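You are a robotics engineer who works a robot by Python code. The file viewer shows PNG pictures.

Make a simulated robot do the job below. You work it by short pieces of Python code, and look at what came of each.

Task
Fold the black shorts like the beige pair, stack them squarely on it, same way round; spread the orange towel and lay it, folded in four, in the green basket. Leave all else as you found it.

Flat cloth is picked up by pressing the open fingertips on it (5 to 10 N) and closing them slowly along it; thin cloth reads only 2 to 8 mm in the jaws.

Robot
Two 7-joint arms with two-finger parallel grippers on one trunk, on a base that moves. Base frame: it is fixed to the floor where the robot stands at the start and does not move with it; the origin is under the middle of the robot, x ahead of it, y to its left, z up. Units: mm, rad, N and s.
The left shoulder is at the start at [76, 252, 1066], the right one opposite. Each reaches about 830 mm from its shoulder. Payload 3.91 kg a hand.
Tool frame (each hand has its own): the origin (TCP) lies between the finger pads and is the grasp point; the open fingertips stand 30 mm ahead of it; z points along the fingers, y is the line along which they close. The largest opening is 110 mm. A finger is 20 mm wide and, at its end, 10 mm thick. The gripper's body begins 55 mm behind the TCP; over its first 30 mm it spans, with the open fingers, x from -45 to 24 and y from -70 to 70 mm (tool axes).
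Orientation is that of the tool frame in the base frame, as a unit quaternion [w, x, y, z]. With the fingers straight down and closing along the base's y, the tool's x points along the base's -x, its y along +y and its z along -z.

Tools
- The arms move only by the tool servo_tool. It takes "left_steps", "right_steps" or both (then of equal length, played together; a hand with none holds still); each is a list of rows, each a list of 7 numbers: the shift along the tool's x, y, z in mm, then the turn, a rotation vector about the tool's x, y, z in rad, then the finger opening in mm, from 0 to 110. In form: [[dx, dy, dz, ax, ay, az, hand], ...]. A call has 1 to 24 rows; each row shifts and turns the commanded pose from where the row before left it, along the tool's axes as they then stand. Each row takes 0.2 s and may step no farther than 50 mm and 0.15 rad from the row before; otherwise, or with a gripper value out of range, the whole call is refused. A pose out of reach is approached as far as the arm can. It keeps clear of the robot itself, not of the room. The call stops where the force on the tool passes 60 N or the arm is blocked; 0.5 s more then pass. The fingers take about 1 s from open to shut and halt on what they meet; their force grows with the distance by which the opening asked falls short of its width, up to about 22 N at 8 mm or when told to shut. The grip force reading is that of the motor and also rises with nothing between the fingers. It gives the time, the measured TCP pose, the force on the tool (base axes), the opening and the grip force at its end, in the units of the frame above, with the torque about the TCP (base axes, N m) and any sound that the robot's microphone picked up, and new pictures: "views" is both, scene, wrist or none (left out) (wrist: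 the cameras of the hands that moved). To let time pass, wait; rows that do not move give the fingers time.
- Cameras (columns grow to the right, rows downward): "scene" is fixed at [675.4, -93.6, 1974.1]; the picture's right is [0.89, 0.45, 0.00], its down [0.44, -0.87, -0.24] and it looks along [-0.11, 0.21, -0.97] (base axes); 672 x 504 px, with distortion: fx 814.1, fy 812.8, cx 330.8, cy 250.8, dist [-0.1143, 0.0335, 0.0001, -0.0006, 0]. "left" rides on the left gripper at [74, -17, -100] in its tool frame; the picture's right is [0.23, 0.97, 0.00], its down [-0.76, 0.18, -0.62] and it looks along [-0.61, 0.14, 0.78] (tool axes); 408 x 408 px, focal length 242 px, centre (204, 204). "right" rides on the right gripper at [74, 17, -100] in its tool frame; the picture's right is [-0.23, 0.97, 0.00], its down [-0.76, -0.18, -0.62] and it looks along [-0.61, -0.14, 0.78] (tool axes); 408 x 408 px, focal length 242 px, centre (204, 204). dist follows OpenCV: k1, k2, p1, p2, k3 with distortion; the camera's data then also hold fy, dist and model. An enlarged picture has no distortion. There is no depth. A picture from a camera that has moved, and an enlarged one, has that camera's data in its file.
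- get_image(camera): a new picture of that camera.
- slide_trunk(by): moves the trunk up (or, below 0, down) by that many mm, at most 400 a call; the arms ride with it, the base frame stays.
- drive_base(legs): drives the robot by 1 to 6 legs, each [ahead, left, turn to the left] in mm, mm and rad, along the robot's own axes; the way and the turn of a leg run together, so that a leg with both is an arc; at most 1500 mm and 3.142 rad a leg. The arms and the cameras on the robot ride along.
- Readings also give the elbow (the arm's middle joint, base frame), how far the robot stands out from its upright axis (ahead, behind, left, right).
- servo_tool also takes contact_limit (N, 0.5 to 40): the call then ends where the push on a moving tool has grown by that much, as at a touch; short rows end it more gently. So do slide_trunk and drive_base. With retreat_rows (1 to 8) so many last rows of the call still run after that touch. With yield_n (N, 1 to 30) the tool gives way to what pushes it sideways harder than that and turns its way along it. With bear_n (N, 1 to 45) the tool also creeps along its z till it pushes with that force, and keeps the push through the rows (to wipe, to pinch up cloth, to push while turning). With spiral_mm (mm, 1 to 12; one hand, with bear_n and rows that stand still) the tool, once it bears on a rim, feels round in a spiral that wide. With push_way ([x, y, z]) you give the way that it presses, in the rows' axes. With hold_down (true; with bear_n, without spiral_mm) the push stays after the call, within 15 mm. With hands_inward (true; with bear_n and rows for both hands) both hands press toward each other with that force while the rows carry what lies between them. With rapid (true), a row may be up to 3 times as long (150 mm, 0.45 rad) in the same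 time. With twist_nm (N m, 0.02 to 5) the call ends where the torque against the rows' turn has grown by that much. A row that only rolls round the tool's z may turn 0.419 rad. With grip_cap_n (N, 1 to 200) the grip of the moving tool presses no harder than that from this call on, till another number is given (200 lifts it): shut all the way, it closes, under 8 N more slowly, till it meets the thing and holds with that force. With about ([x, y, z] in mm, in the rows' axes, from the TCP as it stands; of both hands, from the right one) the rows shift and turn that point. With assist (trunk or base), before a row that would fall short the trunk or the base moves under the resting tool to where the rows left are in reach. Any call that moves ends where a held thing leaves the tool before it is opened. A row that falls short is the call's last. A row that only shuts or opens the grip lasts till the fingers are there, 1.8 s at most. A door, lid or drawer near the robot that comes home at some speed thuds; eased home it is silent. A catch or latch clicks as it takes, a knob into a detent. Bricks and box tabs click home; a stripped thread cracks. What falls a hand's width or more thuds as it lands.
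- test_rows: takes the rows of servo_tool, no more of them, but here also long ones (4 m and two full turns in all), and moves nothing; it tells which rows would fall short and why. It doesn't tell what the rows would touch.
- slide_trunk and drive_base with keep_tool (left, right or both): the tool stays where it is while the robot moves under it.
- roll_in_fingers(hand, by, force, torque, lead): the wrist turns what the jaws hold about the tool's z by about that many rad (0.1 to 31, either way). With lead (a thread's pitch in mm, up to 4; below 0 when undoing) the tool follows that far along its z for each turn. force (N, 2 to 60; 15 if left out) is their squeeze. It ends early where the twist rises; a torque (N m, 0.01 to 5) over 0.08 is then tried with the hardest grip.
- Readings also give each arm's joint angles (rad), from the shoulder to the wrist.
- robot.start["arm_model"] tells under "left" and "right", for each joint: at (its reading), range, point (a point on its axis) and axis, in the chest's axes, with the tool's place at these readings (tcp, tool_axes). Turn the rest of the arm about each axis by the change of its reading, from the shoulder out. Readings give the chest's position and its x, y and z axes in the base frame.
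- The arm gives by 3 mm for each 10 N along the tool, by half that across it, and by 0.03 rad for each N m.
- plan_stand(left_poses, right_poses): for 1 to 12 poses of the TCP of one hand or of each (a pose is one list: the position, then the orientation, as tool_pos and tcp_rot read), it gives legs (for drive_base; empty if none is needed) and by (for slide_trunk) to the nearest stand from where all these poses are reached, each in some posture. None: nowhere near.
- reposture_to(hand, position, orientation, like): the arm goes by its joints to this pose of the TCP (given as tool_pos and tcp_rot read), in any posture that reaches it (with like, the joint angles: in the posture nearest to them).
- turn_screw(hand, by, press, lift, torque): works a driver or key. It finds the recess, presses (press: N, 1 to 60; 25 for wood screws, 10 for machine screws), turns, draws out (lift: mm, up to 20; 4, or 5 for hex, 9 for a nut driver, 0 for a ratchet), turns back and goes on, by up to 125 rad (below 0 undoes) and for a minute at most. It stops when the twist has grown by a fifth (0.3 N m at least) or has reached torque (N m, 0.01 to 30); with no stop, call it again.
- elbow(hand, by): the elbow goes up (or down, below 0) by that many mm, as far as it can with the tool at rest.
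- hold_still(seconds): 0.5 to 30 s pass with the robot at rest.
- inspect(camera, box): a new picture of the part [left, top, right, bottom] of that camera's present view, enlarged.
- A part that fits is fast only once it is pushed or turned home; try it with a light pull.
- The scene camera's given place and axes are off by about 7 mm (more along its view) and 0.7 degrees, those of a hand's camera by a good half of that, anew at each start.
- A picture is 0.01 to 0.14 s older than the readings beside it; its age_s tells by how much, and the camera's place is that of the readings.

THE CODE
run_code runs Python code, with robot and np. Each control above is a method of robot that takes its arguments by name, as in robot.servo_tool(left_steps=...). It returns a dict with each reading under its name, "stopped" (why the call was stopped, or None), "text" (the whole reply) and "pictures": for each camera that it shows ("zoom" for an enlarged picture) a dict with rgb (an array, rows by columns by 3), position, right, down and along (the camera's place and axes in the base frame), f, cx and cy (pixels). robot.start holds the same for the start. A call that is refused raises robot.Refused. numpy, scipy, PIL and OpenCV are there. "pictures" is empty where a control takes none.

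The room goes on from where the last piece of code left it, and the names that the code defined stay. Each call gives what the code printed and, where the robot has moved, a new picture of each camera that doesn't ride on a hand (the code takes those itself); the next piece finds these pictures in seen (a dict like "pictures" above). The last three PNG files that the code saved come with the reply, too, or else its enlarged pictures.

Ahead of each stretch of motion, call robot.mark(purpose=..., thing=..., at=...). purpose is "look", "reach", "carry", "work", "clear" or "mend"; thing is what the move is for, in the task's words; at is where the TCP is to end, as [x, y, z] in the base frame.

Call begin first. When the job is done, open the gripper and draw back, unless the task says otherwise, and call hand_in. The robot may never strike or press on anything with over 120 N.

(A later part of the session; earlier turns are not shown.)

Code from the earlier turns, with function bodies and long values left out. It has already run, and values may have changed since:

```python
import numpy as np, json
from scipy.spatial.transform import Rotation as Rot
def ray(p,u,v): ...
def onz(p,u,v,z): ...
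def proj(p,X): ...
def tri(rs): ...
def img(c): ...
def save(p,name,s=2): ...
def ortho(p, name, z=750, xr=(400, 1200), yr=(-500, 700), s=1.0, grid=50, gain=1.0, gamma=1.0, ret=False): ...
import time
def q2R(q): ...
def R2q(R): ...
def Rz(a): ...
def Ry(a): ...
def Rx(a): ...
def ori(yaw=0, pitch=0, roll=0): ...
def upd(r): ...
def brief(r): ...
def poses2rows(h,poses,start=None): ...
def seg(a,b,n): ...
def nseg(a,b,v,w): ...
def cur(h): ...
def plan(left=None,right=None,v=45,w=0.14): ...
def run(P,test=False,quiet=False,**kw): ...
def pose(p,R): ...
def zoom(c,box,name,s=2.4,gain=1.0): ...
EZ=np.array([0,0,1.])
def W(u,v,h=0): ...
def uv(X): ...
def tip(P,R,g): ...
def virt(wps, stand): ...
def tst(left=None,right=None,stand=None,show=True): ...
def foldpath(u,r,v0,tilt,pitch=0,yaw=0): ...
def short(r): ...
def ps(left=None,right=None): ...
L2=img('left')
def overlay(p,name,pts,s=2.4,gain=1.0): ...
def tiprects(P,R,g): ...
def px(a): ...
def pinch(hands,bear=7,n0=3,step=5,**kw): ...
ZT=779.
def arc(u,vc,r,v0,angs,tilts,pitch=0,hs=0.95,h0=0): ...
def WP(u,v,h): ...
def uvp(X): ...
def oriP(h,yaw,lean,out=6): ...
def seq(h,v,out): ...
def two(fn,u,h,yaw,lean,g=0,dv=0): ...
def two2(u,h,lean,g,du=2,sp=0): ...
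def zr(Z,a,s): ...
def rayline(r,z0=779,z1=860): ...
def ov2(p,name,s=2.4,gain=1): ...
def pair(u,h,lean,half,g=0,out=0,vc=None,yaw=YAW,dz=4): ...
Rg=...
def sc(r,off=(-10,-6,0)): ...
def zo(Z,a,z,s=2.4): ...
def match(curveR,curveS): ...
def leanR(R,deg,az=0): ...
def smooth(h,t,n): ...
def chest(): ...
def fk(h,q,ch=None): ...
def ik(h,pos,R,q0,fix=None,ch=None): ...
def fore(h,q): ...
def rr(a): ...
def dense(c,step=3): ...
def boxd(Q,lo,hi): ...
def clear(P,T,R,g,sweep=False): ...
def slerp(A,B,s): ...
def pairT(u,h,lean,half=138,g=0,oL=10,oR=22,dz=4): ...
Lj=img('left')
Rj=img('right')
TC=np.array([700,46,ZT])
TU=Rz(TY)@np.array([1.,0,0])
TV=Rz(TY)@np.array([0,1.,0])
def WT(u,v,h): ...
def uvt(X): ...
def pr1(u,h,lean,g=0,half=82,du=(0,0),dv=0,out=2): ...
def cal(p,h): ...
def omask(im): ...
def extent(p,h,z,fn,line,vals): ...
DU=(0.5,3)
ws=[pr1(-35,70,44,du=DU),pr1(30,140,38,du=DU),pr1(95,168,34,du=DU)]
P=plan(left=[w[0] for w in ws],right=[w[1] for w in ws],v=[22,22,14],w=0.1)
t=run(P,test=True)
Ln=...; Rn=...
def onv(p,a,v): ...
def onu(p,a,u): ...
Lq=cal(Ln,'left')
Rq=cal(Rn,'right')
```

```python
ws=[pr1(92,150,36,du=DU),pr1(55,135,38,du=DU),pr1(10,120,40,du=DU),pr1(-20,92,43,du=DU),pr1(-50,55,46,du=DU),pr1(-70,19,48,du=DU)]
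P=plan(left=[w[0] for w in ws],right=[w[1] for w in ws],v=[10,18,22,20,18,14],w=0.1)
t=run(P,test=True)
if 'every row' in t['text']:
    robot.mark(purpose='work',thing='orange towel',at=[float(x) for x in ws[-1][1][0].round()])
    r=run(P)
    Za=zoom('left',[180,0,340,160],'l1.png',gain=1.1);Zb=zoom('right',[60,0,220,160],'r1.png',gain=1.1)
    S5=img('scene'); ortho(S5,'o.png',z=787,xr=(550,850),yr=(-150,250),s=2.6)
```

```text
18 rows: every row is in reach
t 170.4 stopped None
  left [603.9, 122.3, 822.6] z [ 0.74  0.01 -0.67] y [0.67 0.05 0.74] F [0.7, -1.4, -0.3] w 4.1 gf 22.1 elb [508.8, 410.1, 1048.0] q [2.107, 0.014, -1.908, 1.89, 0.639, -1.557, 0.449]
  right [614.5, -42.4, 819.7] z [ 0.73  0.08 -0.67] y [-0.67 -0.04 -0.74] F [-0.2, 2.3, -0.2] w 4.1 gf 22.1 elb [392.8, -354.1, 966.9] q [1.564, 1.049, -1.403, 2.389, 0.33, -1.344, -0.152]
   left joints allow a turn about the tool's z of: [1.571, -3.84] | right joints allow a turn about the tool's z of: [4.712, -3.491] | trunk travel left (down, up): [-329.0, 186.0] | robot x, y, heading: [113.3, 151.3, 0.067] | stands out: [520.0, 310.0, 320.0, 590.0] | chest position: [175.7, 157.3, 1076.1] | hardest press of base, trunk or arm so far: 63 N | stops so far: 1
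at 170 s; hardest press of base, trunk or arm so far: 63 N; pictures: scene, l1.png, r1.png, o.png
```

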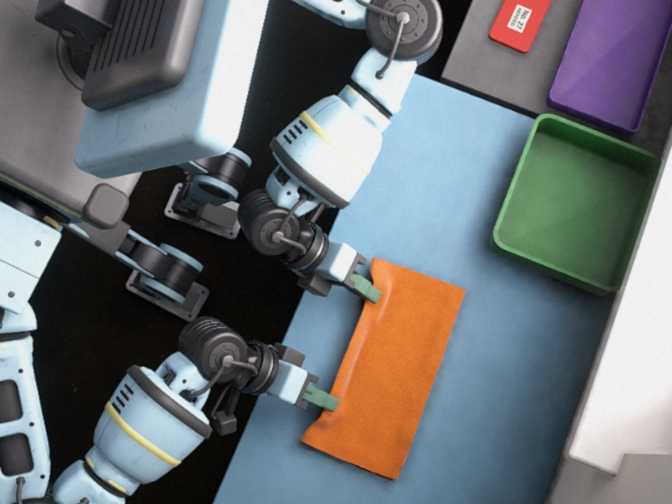

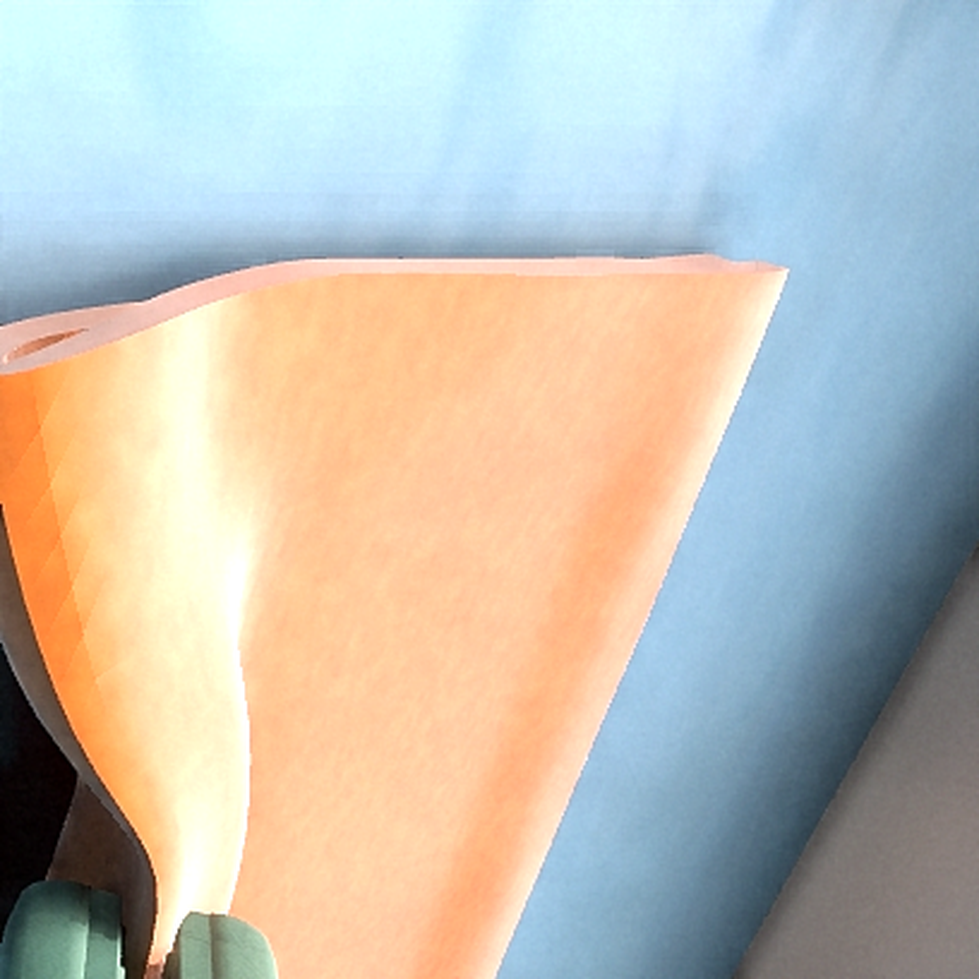

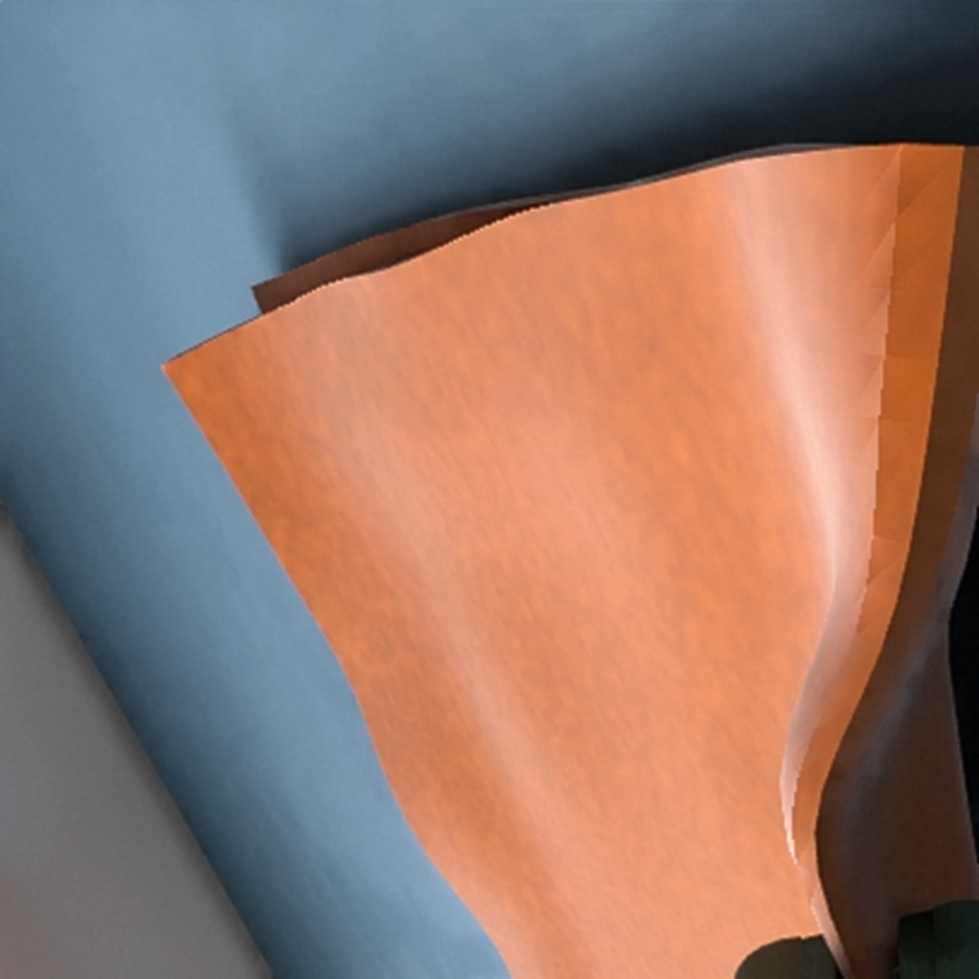

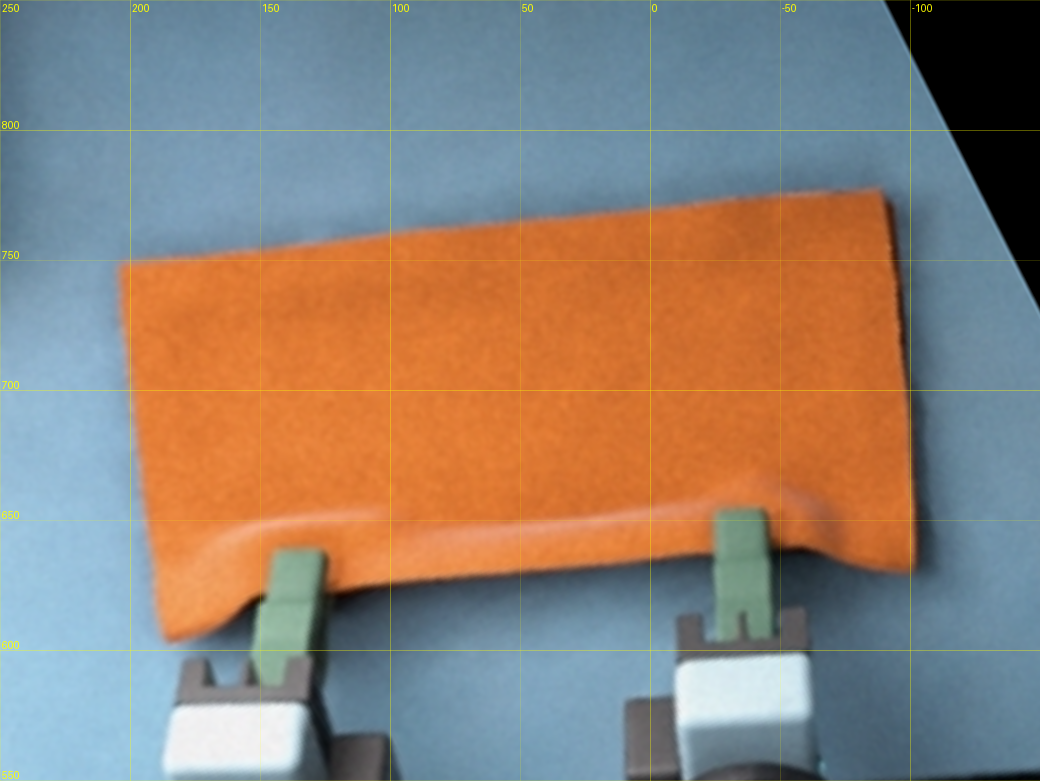

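```python
Zlq=cal(Za,'left');Zrq=cal(Zb,'right')
print('R top',uvt(zo(Zrq,(163,366),783)).round(),'lower',uvt(zo(Zrq,(252,288),781)).round())
print('L top',uvt(zo(Zlq,(788,270),786)).round(),'lower',uvt(zo(Zlq,(715,256),784)).round())
Ts=zoom('scene',[340,430,420,490],'z1.png',s=1.6,gain=1.3); Tt=zoom('scene',[410,260,490,320],'z2.png',s=1.6,gain=1.3); Zc=zoom('left',[270,20,320,70],'z3.png')
```

```text
R top [  96. -141.    4.] lower [  56. -149.    2.]
L top [ 56. 149.   7.] lower [ 37. 148.   5.]
at 170 s; hardest press of base, trunk or arm so far: 63 N; pictures: z1.png, z2.png, z3.png
```

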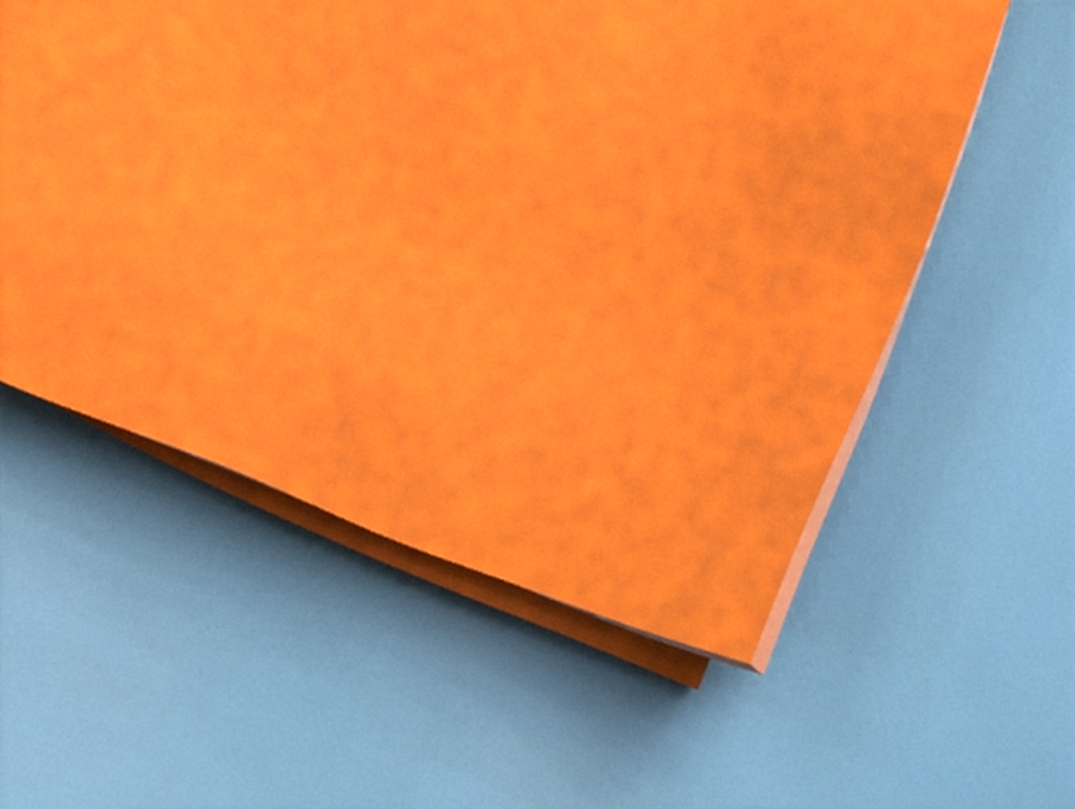

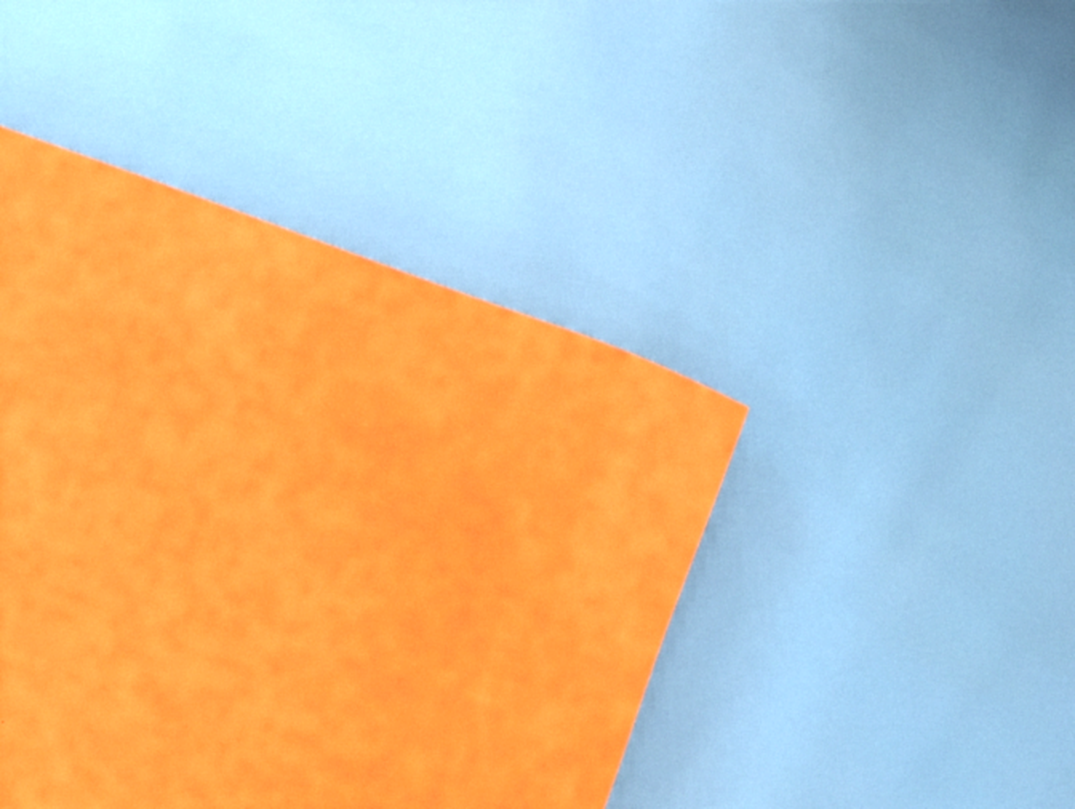

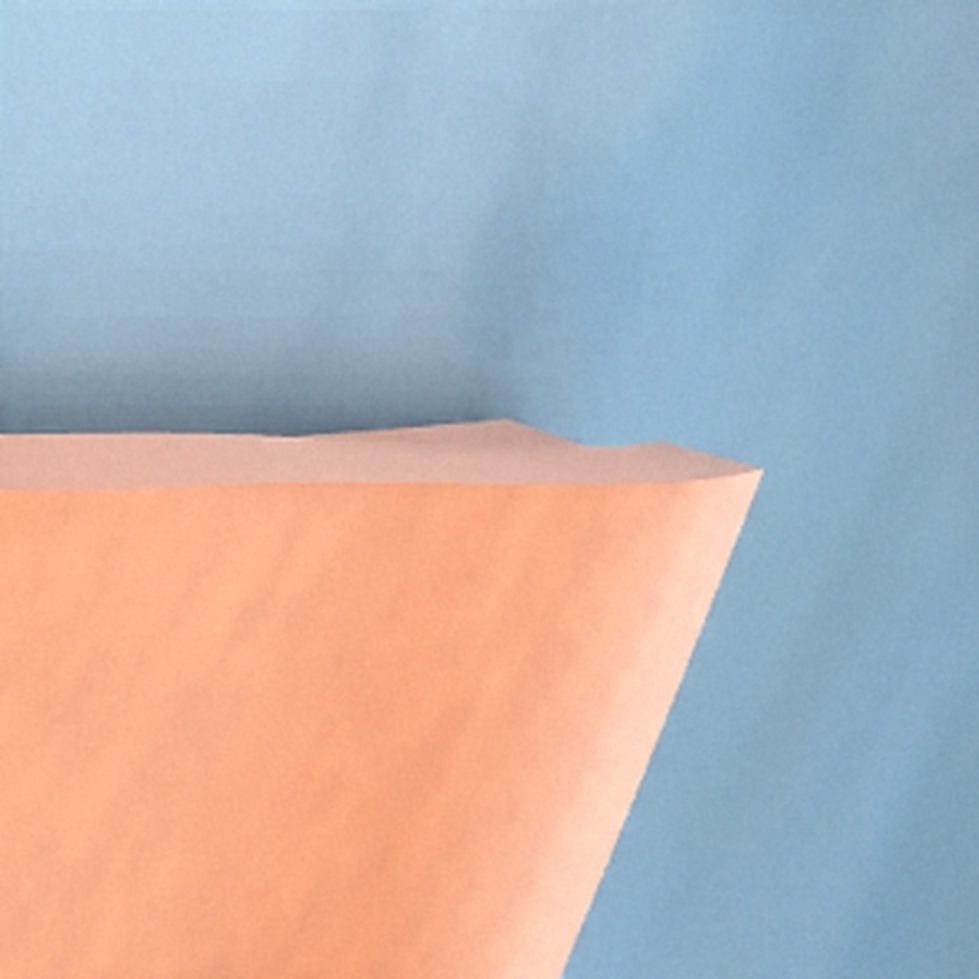

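```python
ws=[pr1(-76,12,48,0,du=DU),pr1(-77,13,48,12,du=DU),pr1(-78,14,48,20,du=DU),pr1(-102,16,46,20,du=DU),pr1(-120,60,30,30,du=DU,half=90)]
wl=[w[0] for w in ws]+[tip([560,120,900],ori(-35,5,8),55),tip([555,70,905],ori(5.7,4),70)]
wr=[w[1] for w in ws]+[tip([530,-130,900],ori(75,0,-8),55),tip([470,-200,930],ori(50),80)]
P=plan(left=wl,right=wr,v=[6,3,3,12,25,40,40])
t=run(P,test=True)
if 'every row' in t['text']:
    robot.mark(purpose='clear',thing='orange towel',at=[float(x) for x in wl[-1][0].round()])
    r=run(P)
    S6=img('scene'); ortho(S6,'o.png',z=787,xr=(550,1000),yr=(-150,560),s=1.6)
    Lo=img('left'); overlay(Lo,'l1.png',[],gain=0.9)
```

```text
22 rows: every row is in reach
t 175.3 stopped None
  left [553.5, 70.2, 934.4] z [ 0.07  0.01 -1.  ] y [-0.1   0.99  0.01] F [0.4, 0.4, -0.5] w 70.6 gf 0.1 elb [507.0, 370.9, 1080.0] q [2.166, -0.098, -1.429, 1.525, 1.531, -1.724, 1.648]
  right [469.8, -199.2, 959.8] z [ 0. -0. -1.] y [-0.76  0.65 -0.  ] F [-0.1, -0.1, 0.2] w 80.1 gf 0.0 elb [270.0, -421.0, 1073.0] q [1.92, 1.546, -1.026, 2.389, 1.81, -1.801, 0.072]
   left joints allow a turn about the tool's z of: [4.538, -1.396] | right joints allow a turn about the tool's z of: [2.793, -2.967] | trunk travel left (down, up): [-329.0, 186.0] | robot x, y, heading: [113.3, 151.3, 0.067] | stands out: [480.0, 310.0, 310.0, 650.0] | chest position: [175.9, 157.1, 1075.3] | hardest press of base, trunk or arm so far: 63 N | stops so far: 1
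at 175 s; hardest press of base, trunk or arm so far: 63 N; pictures: scene, o.png, l1.png
```

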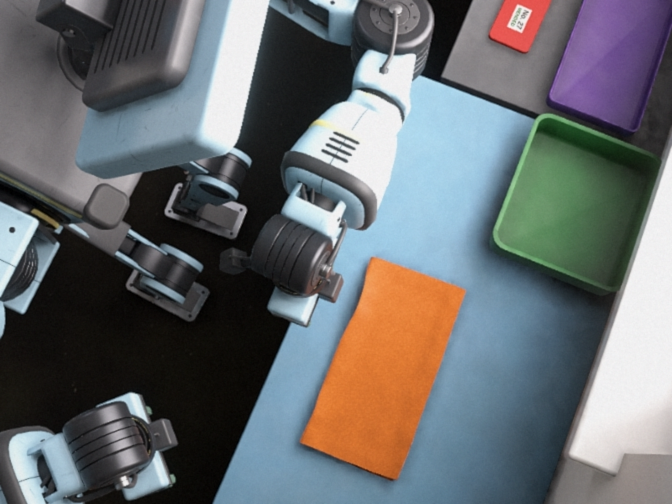

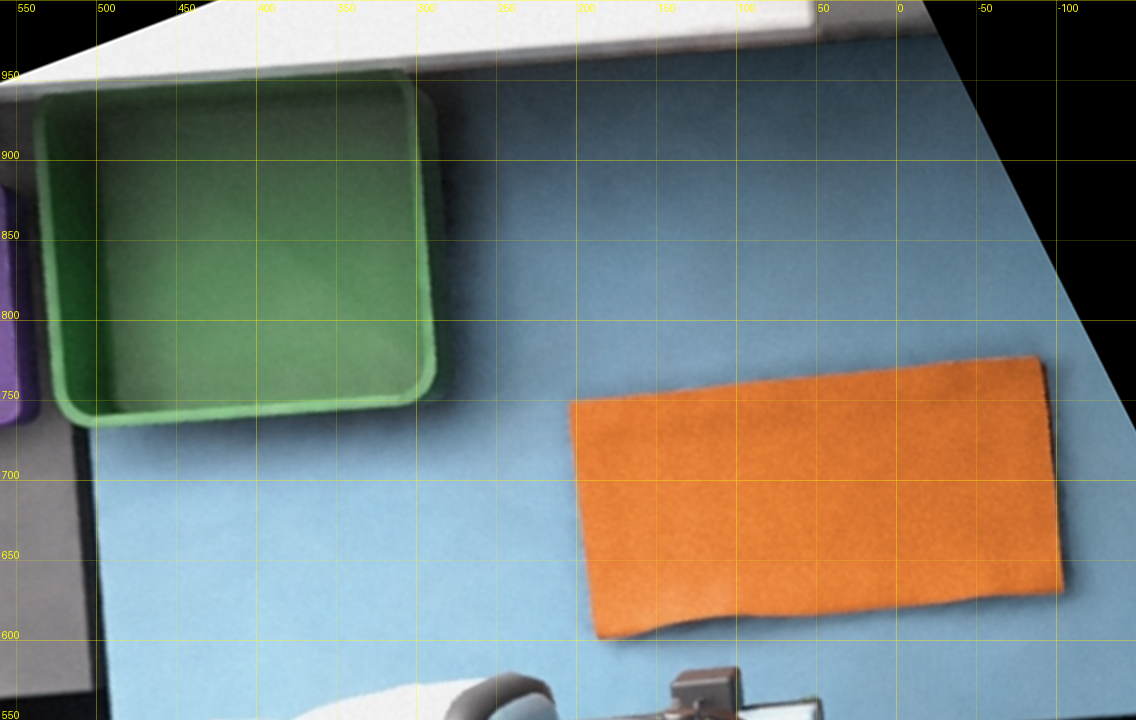

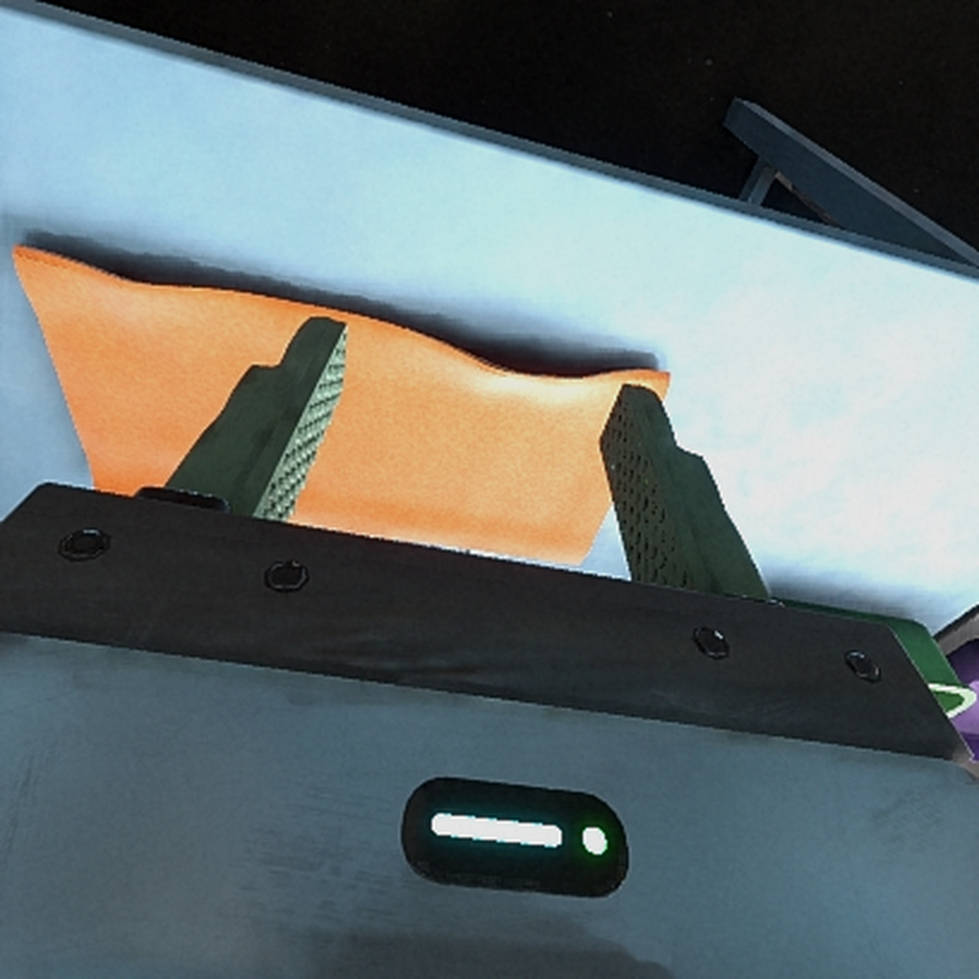

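```python
X,e=tri([ray(cal(Lj,'left'),*px((622,489))),ray(cal(Rj,'right'),*px((256,308)))]); print('sill top corner',X.round(),np.round(e,1))
X2,e=tri([ray(cal(Lj,'left'),*px((608,466))),ray(cal(Rj,'right'),*px((270,274)))]); print('sill low corner',X2.round(),np.round(e,1))
print('sill edge Lj',[onz(cal(Lj,'left'),*px(a),X[2]).round().tolist() for a in[(622,489),(760,235),(900,0)]])
print('sill edge scene',[onz(S6,*a,X[2]).round().tolist() for a in[(569,455),(620,300),(668,160)]])
Zk=zoom('scene',[485,105,672,300],'z1.png',s=1.8,gain=1.3)
ortho(S6,'o.png',z=842,xr=(700,980),yr=(230,560),s=3,gain=1.3)
print('rim L2',[onz(cal(L2,'left'),*px(a),842).round().tolist() for a in[(105,370),(280,385),(570,440),(598,470),(560,568)]])
print('rim Rg',[onz(cal(Rg,'right'),*px(a),842).round().tolist() for a in[(0,150),(190,153),(272,215),(322,450),(0,622),(240,620)]],'floor',[onz(cal(Rg,'right'),*px(a),781).round().tolist() for a in[(50,535),(265,535)]])
```

```text
sill top corner [ 921.   21. 1024.] [1.2 1.2]
sill low corner [923.  19. 999.] [1. 1.]
sill edge Lj [[923.0, 20.0, 1024.0], [898.0, 210.0, 1024.0], [893.0, 300.0, 1024.0]]
sill edge scene [[924.0, 23.0, 1024.0], [907.0, 218.0, 1024.0], [895.0, 414.0, 1024.0]]
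rim L2 [[750.0, 281.0, 842.0], [736.0, 347.0, 842.0], [726.0, 468.0, 842.0], [737.0, 485.0, 842.0], [800.0, 491.0, 842.0]]
rim Rg [[809.0, 272.0, 842.0], [763.0, 268.0, 842.0], [745.0, 281.0, 842.0], [739.0, 366.0, 842.0], [909.0, 498.0, 842.0], [790.0, 488.0, 842.0]] floor [[916.0, 504.0, 781.0], [793.0, 494.0, 781.0]]
at 175 s; hardest press of base, trunk or arm so far: 63 N; pictures: z1.png, o.png
```

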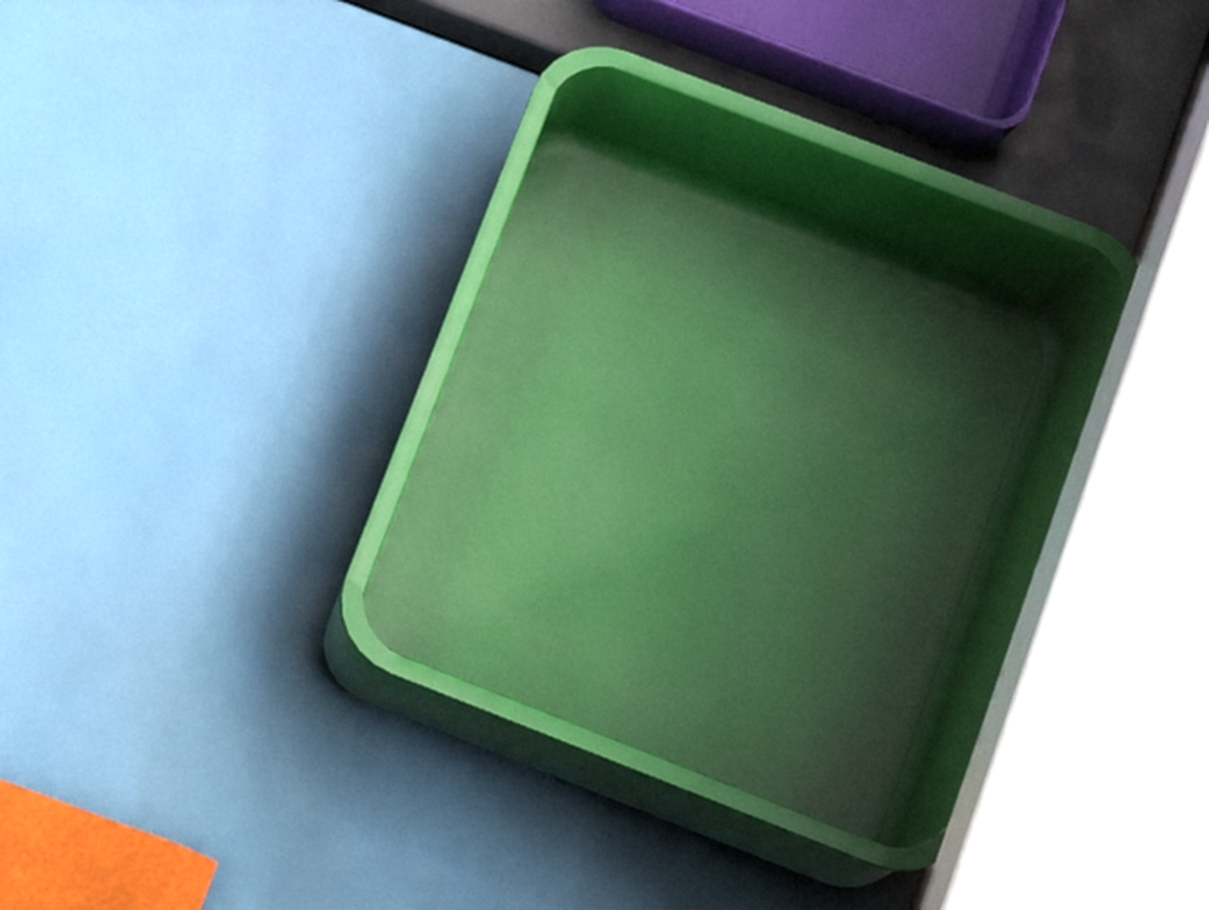

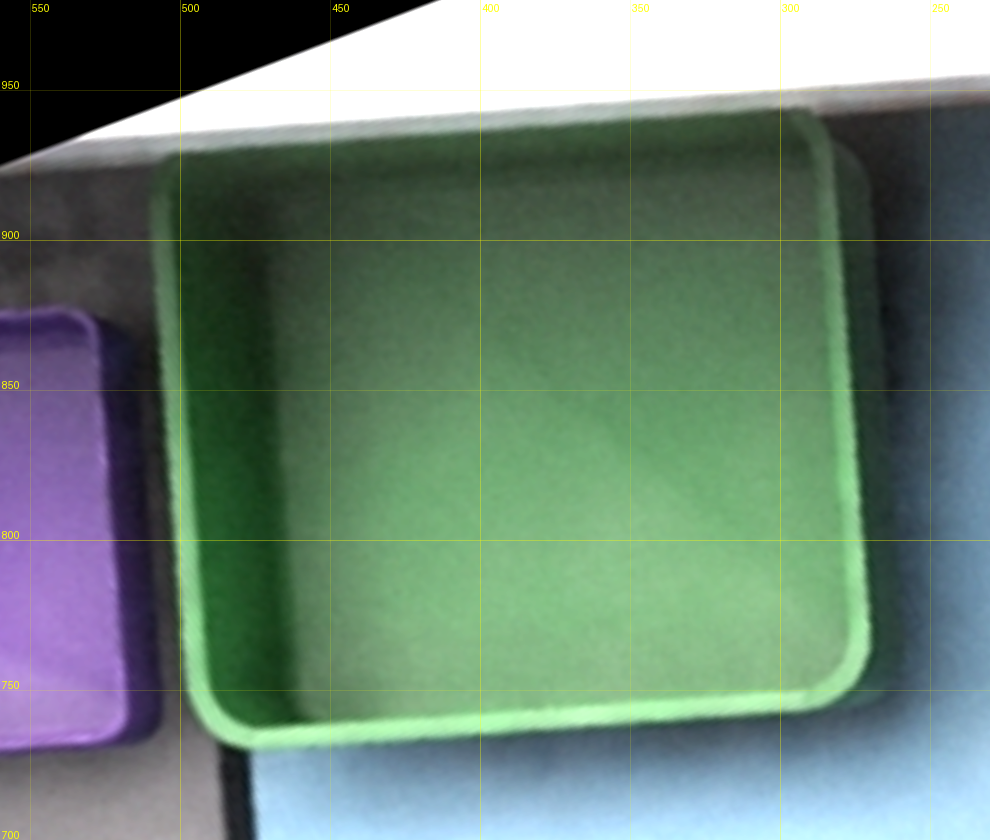

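```python
BY=4.0; BC=np.array([832,384,ZT+5]); BU=Rz(BY)@np.array([1.,0,0]); BV=Rz(BY)@np.array([0,1.,0])
def WB(u,v,h): return BC+u*BU+v*BV+h*EZ
def uvb(X): d=np.array(X,float)-BC; return np.array([d@BU,d@BV,d[2]])
def oB(lean,yaw=BY,f=5): return Rot.from_rotvec((Rz(yaw)@np.array([1.,0,0]))*np.radians(lean)).as_matrix()@ori(yaw,f)
print(oB(30)[:,2].round(2))
HY=5.6; HC=np.array([680,44,ZT]); HU=Rz(HY)@np.array([1.,0,0]); HV=Rz(HY)@np.array([0,1.,0])
def WH(u,v,h): return HC+u*HU+v*HV+h*EZ
seqB=[tip(WH(-4,4,70),oB(0,HY),70),tip(WH(-4,4,8),oB(0,HY),70),tip(WH(0,4,215),oB(0,HY),0),tip(WB(-10,0,215),oB(10),0),tip(WB(-8,85,150),oB(20),0),tip(WB(-8,30,112),oB(26),0),tip(WB(-8,-50,32),oB(32),0),tip(WB(-8,-70,110),oB(25),20)]
for st in[(210,160,3.8),(240,160,3.8),(270,160,3.8),(240,120,3.8),(240,200,3.8)]:
    print(st,short(tst(left=seqB,stand=st,show=False)))
```

```text
[ 0.05  0.5  -0.86]
(210, 160, 3.8) (40.0, [('left', '3', " meet the robot's body", '30.0', '0.0')])
(240, 160, 3.8) (20.0, [('left', '3', " meet the robot's body", '10.0', '0.0')])
(270, 160, 3.8) (0, '')
(240, 120, 3.8) (0, '')
(240, 200, 3.8) (58.0, [('left', '1, 2, 3, 4', " meet the robot's body", '18.0', '0.0')])
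at 175 s; hardest press of base, trunk or arm so far: 63 N; pictures: scene
```

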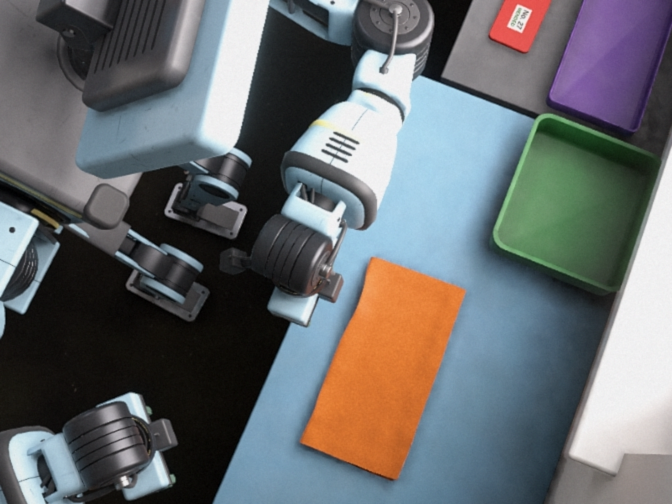

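```python
robot.mark(purpose='reach',thing='orange towel',at=[685,34,934])
r=upd(robot.drive_base(legs=[[129,-42,0]])); brief(r)
Lp=img('left')
def uvh(X): d=np.array(X,float)-HC; return np.array([d@HU,d@HV,d[2]])
print('L v',extent(Lp,'left',786,WH,'v',[-50,-25,0,25,50])); print('L u',extent(Lp,'left',786,WH,'u',[0,-60,60]))
print('S v',extent(S6,None,787,WH,'v',[-40,0,40,70]),'u',extent(S6,None,787,WH,'u',[0,-60,60]))
overlay(Lp,'l1.png',[dense([WH(a,b,7) for a,b in[(-74,-147),(-74,147),(74,147),(74,-147),(-74,-147)]],10)],gain=0.9)
print(short(tst(left=seqB,show=False)))
```

```text
t 177.0 stopped None
  left [685.3, 37.6, 934.2] z [ 0.07  0.01 -1.  ] y [-0.1   1.    0.01] F [0.5, 0.5, -0.4] w 70.6 gf 0.0 elb [639.1, 339.0, 1080.1] q [2.166, -0.098, -1.429, 1.527, 1.531, -1.723, 1.646]
  right [602.3, -231.4, 959.7] z [ 0. -0. -1.] y [-0.76  0.65 -0.  ] F [0.3, -0.2, 0.0] w 80.1 gf 0.1 elb [402.1, -454.0, 1073.0] q [1.92, 1.546, -1.026, 2.389, 1.81, -1.801, 0.072]
   trunk travel left (down, up): [-328.0, 187.0] | robot x, y, heading: [247.5, 119.8, 0.067] | stands out: [480.0, 310.0, 310.0, 650.0] | chest position: [308.3, 125.0, 1075.2] | hardest press of base, trunk or arm so far: 63 N | stops so far: 1
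L v [(-50, -76.0, 143.5, 33.75, False), (-25, -152.0, 143.5, -4.25, True), (0, -151.0, 144.0, -3.5, True), (25, -151.0, 143.5, -3.75, True), (50, -150.0, 144.0, -3.0, True)]
L u [(0, -67.5, 76.5, 4.5, False), (-60, -53.5, 67.0, 6.75, False), (60, -65.0, 73.5, 4.25, True)]
S v [(-40, -145.0, 152.0, 3.5, True), (0, -146.0, 153.0, 3.5, True), (40, -145.5, 154.0, 4.25, True), (70, -145.5, 154.0, 4.25, True)] u [(0, -64.0, 85.0, 10.5, True), (-60, -63.5, 85.5, 11.0, True), (60, -59.5, 85.0, 12.75, True)]
(0, '')
at 177 s; hardest press of base, trunk or arm so far: 63 N; pictures: scene, l1.png
```

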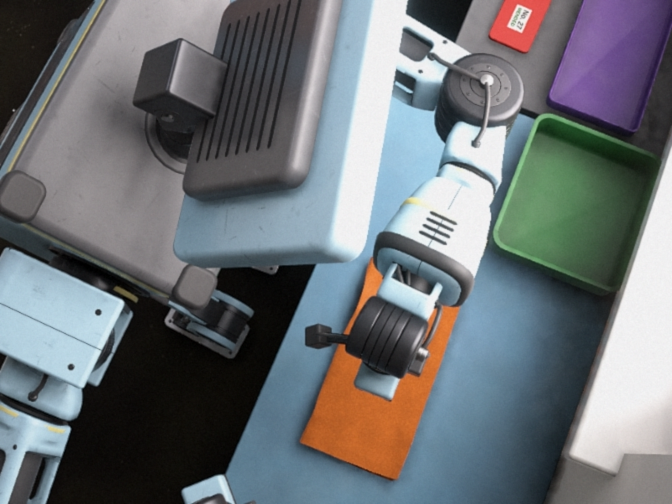

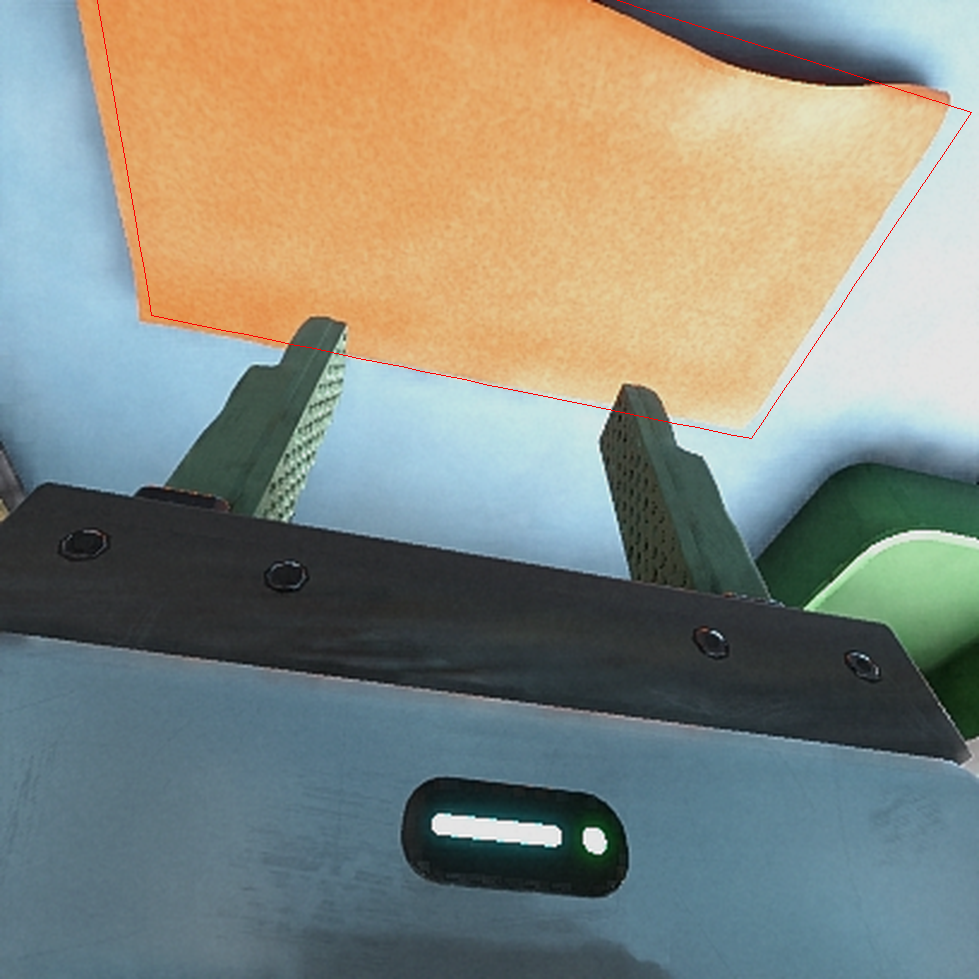

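```python
Rq_=oB(0,HY); PUo,PVo=-2,0.5
robot.mark(purpose='reach',thing='orange towel',at=[float(x) for x in WH(PUo,PVo,38).round()])
run(plan(left=[tip(WH(PUo,PVo,24),Rq_,74)],v=34),quiet=True)
r=run(plan(left=[tip(WH(PUo,PVo,0),Rq_,74)],v=4),contact_limit=3)
robot.mark(purpose='work',thing='orange towel',at=[float(x) for x in WH(PUo,PVo,36).round()])
r=pinch(['left'],bear=9,n0=2,step=5.5)
Lq_=img('left'); overlay(Lq_,'l1.png',[],gain=0.9)
Ts=zoom('scene',[280,240,490,500],'z1.png',s=1.8,gain=1.2)
```

```text
t 179.8 stopped stopped in row 6 (left hand): the force on the tool changed by as much as was asked; the commanded pose now lies on the row's line, as far along as the tool got
  left [675.3, 43.8, 819.2] z [ 0.09  0.01 -1.  ] y [-0.1   0.99 -0.  ] F [0.5, 0.8, 1.3] w 73.6 gf 0.1 elb [637.0, 350.1, 1017.2] q [1.991, -0.063, -1.597, 1.6, 1.344, -1.567, 1.698]
  right [602.1, -231.4, 960.0] z [ 0. -0. -1.] y [-0.76  0.65 -0.  ] F [0.0, 0.0, 0.1] w 80.1 gf 0.0 elb [403.0, -454.1, 1071.9] q [1.923, 1.545, -1.025, 2.388, 1.812, -1.805, 0.072]
   left joints allow a turn about the tool's z of: [4.712, -1.396] | trunk travel left (down, up): [-327.0, 188.0] | robot x, y, heading: [247.9, 119.7, 0.067] | stands out: [470.0, 310.0, 310.0, 650.0] | chest position: [308.2, 125.1, 1074.4] | hardest press of base, trunk or arm so far: 63 N | stops so far: 1 | stopped in row 6 (left hand): the force on the tool changed by as much as was asked; the commanded pose now lies on the row's line, as far along as the tool got
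t 183.6 stopped None
  left [675.7, 43.9, 817.4] z [ 0.09  0.01 -1.  ] y [-0.1  1.   0. ] F [0.3, 1.1, 8.9] w 10.4 gf 20.7 elb [637.0, 349.0, 1014.9] q [1.986, -0.065, -1.597, 1.597, 1.339, -1.569, 1.691]
  right [601.6, -231.4, 960.2] z [ 0. -0. -1.] y [-0.76  0.65 -0.01] F [-0.1, -0.1, -0.1] w 80.1 gf 0.1 elb [403.0, -454.1, 1071.9] q [1.923, 1.545, -1.025, 2.388, 1.812, -1.805, 0.072]
   left joints allow a turn about the tool's z of: [4.712, -1.571] | trunk travel left (down, up): [-327.0, 188.0] | robot x, y, heading: [247.9, 119.7, 0.067] | stands out: [470.0, 310.0, 310.0, 650.0] | chest position: [307.8, 125.2, 1074.5] | hardest press of base, trunk or arm so far: 63 N | stops so far: 1
at 184 s; hardest press of base, trunk or arm so far: 63 N; pictures: scene, l1.png, z1.png
```

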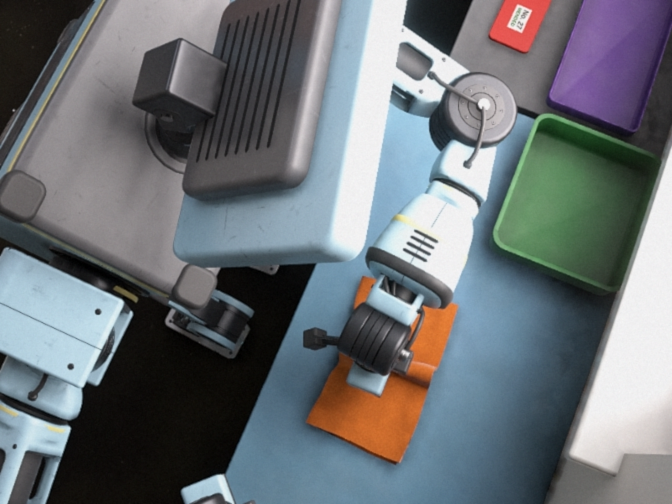

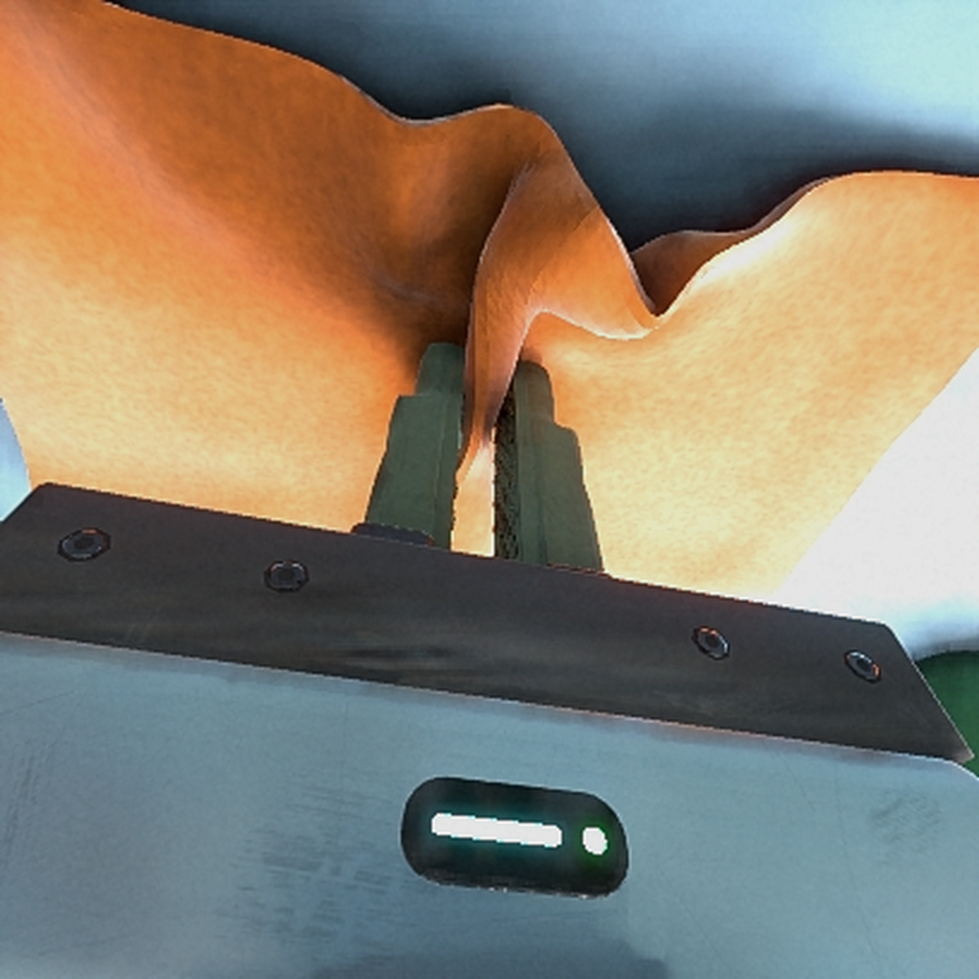

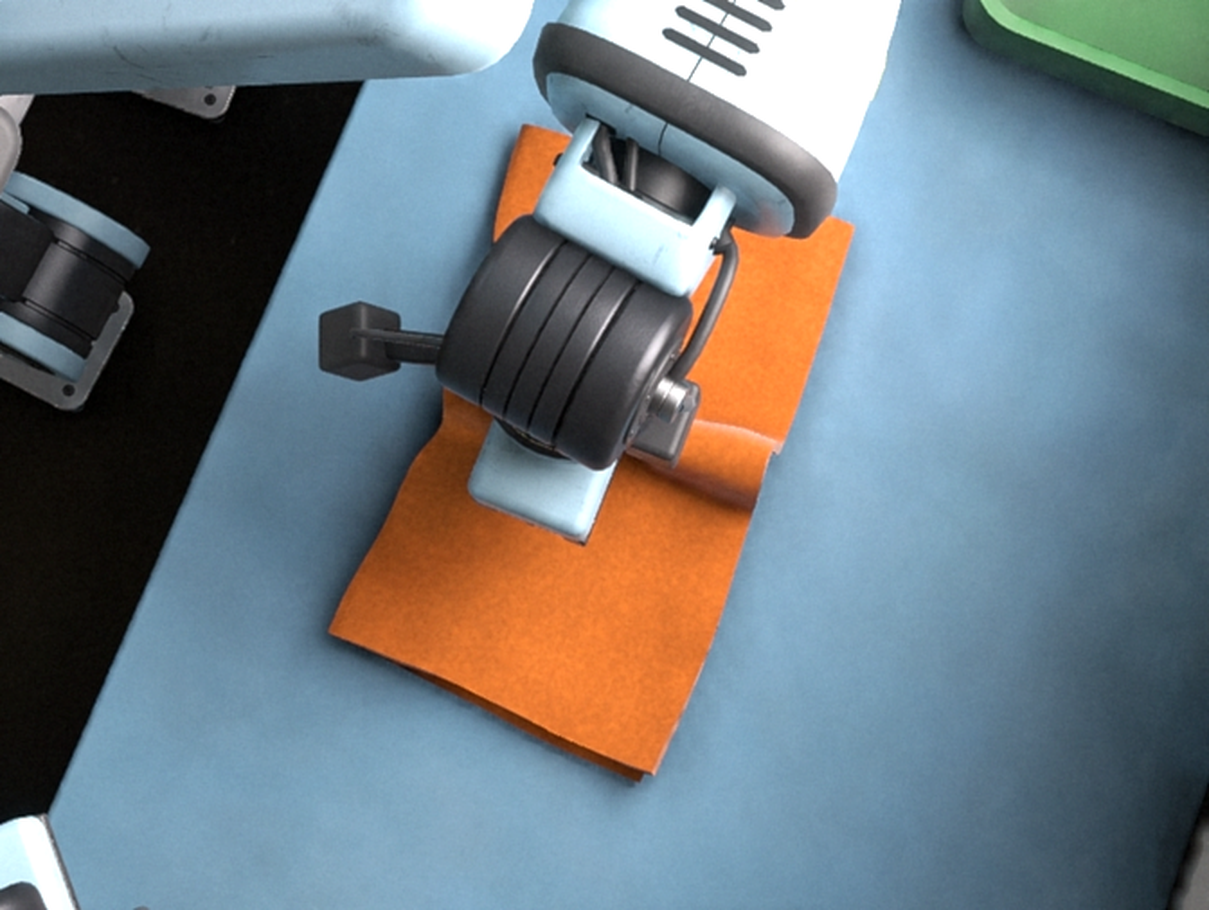

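```python
wl=[tip(WH(PUo,PVo,35),Rq_,0),tip(WH(PUo,PVo,165),Rq_,0),tip(WH(25,50,205),oB(2,5.3),0),tip(WB(-45,-170,212),oB(6,4.6),0)]
P=plan(left=wl,v=[14,22,24,24])
t=run(P,test=True)
if 'every row' in t['text']:
    robot.mark(purpose='carry',thing='orange towel',at=[float(x) for x in wl[-1][0].round()])
    r=run(P)
    Lq_=img('left'); overlay(Lq_,'l1.png',[],gain=0.9)
    Ts=zoom('scene',[420,190,620,390],'z1.png',s=1.8,gain=1.2)
```

```text
18 rows: every row is in reach
t 187.6 stopped None
  left [796.3, 208.4, 1021.2] z [ 0.08  0.11 -0.99] y [-0.08  0.99  0.1 ] F [0.5, 0.2, -1.0] w 8.8 gf 17.5 elb [621.8, 446.0, 1153.1] q [2.403, 0.229, -1.515, 1.389, 1.688, -1.792, 1.169]
  right [602.1, -231.5, 960.0] z [ 0. -0. -1.] y [-0.76  0.65 -0.01] F [0.2, -0.3, 0.0] w 80.1 gf 0.0 elb [402.9, -454.1, 1071.0] q [1.925, 1.545, -1.023, 2.388, 1.813, -1.806, 0.072]
   left joints allow a turn about the tool's z of: [4.014, -2.094] | trunk travel left (down, up): [-327.0, 188.0] | robot x, y, heading: [247.9, 119.7, 0.067] | stands out: [590.0, 310.0, 360.0, 650.0] | chest position: [308.5, 125.3, 1073.7] | hardest press of base, trunk or arm so far: 63 N | stops so far: 1
at 188 s; hardest press of base, trunk or arm so far: 63 N; pictures: scene, l1.png, z1.png
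```

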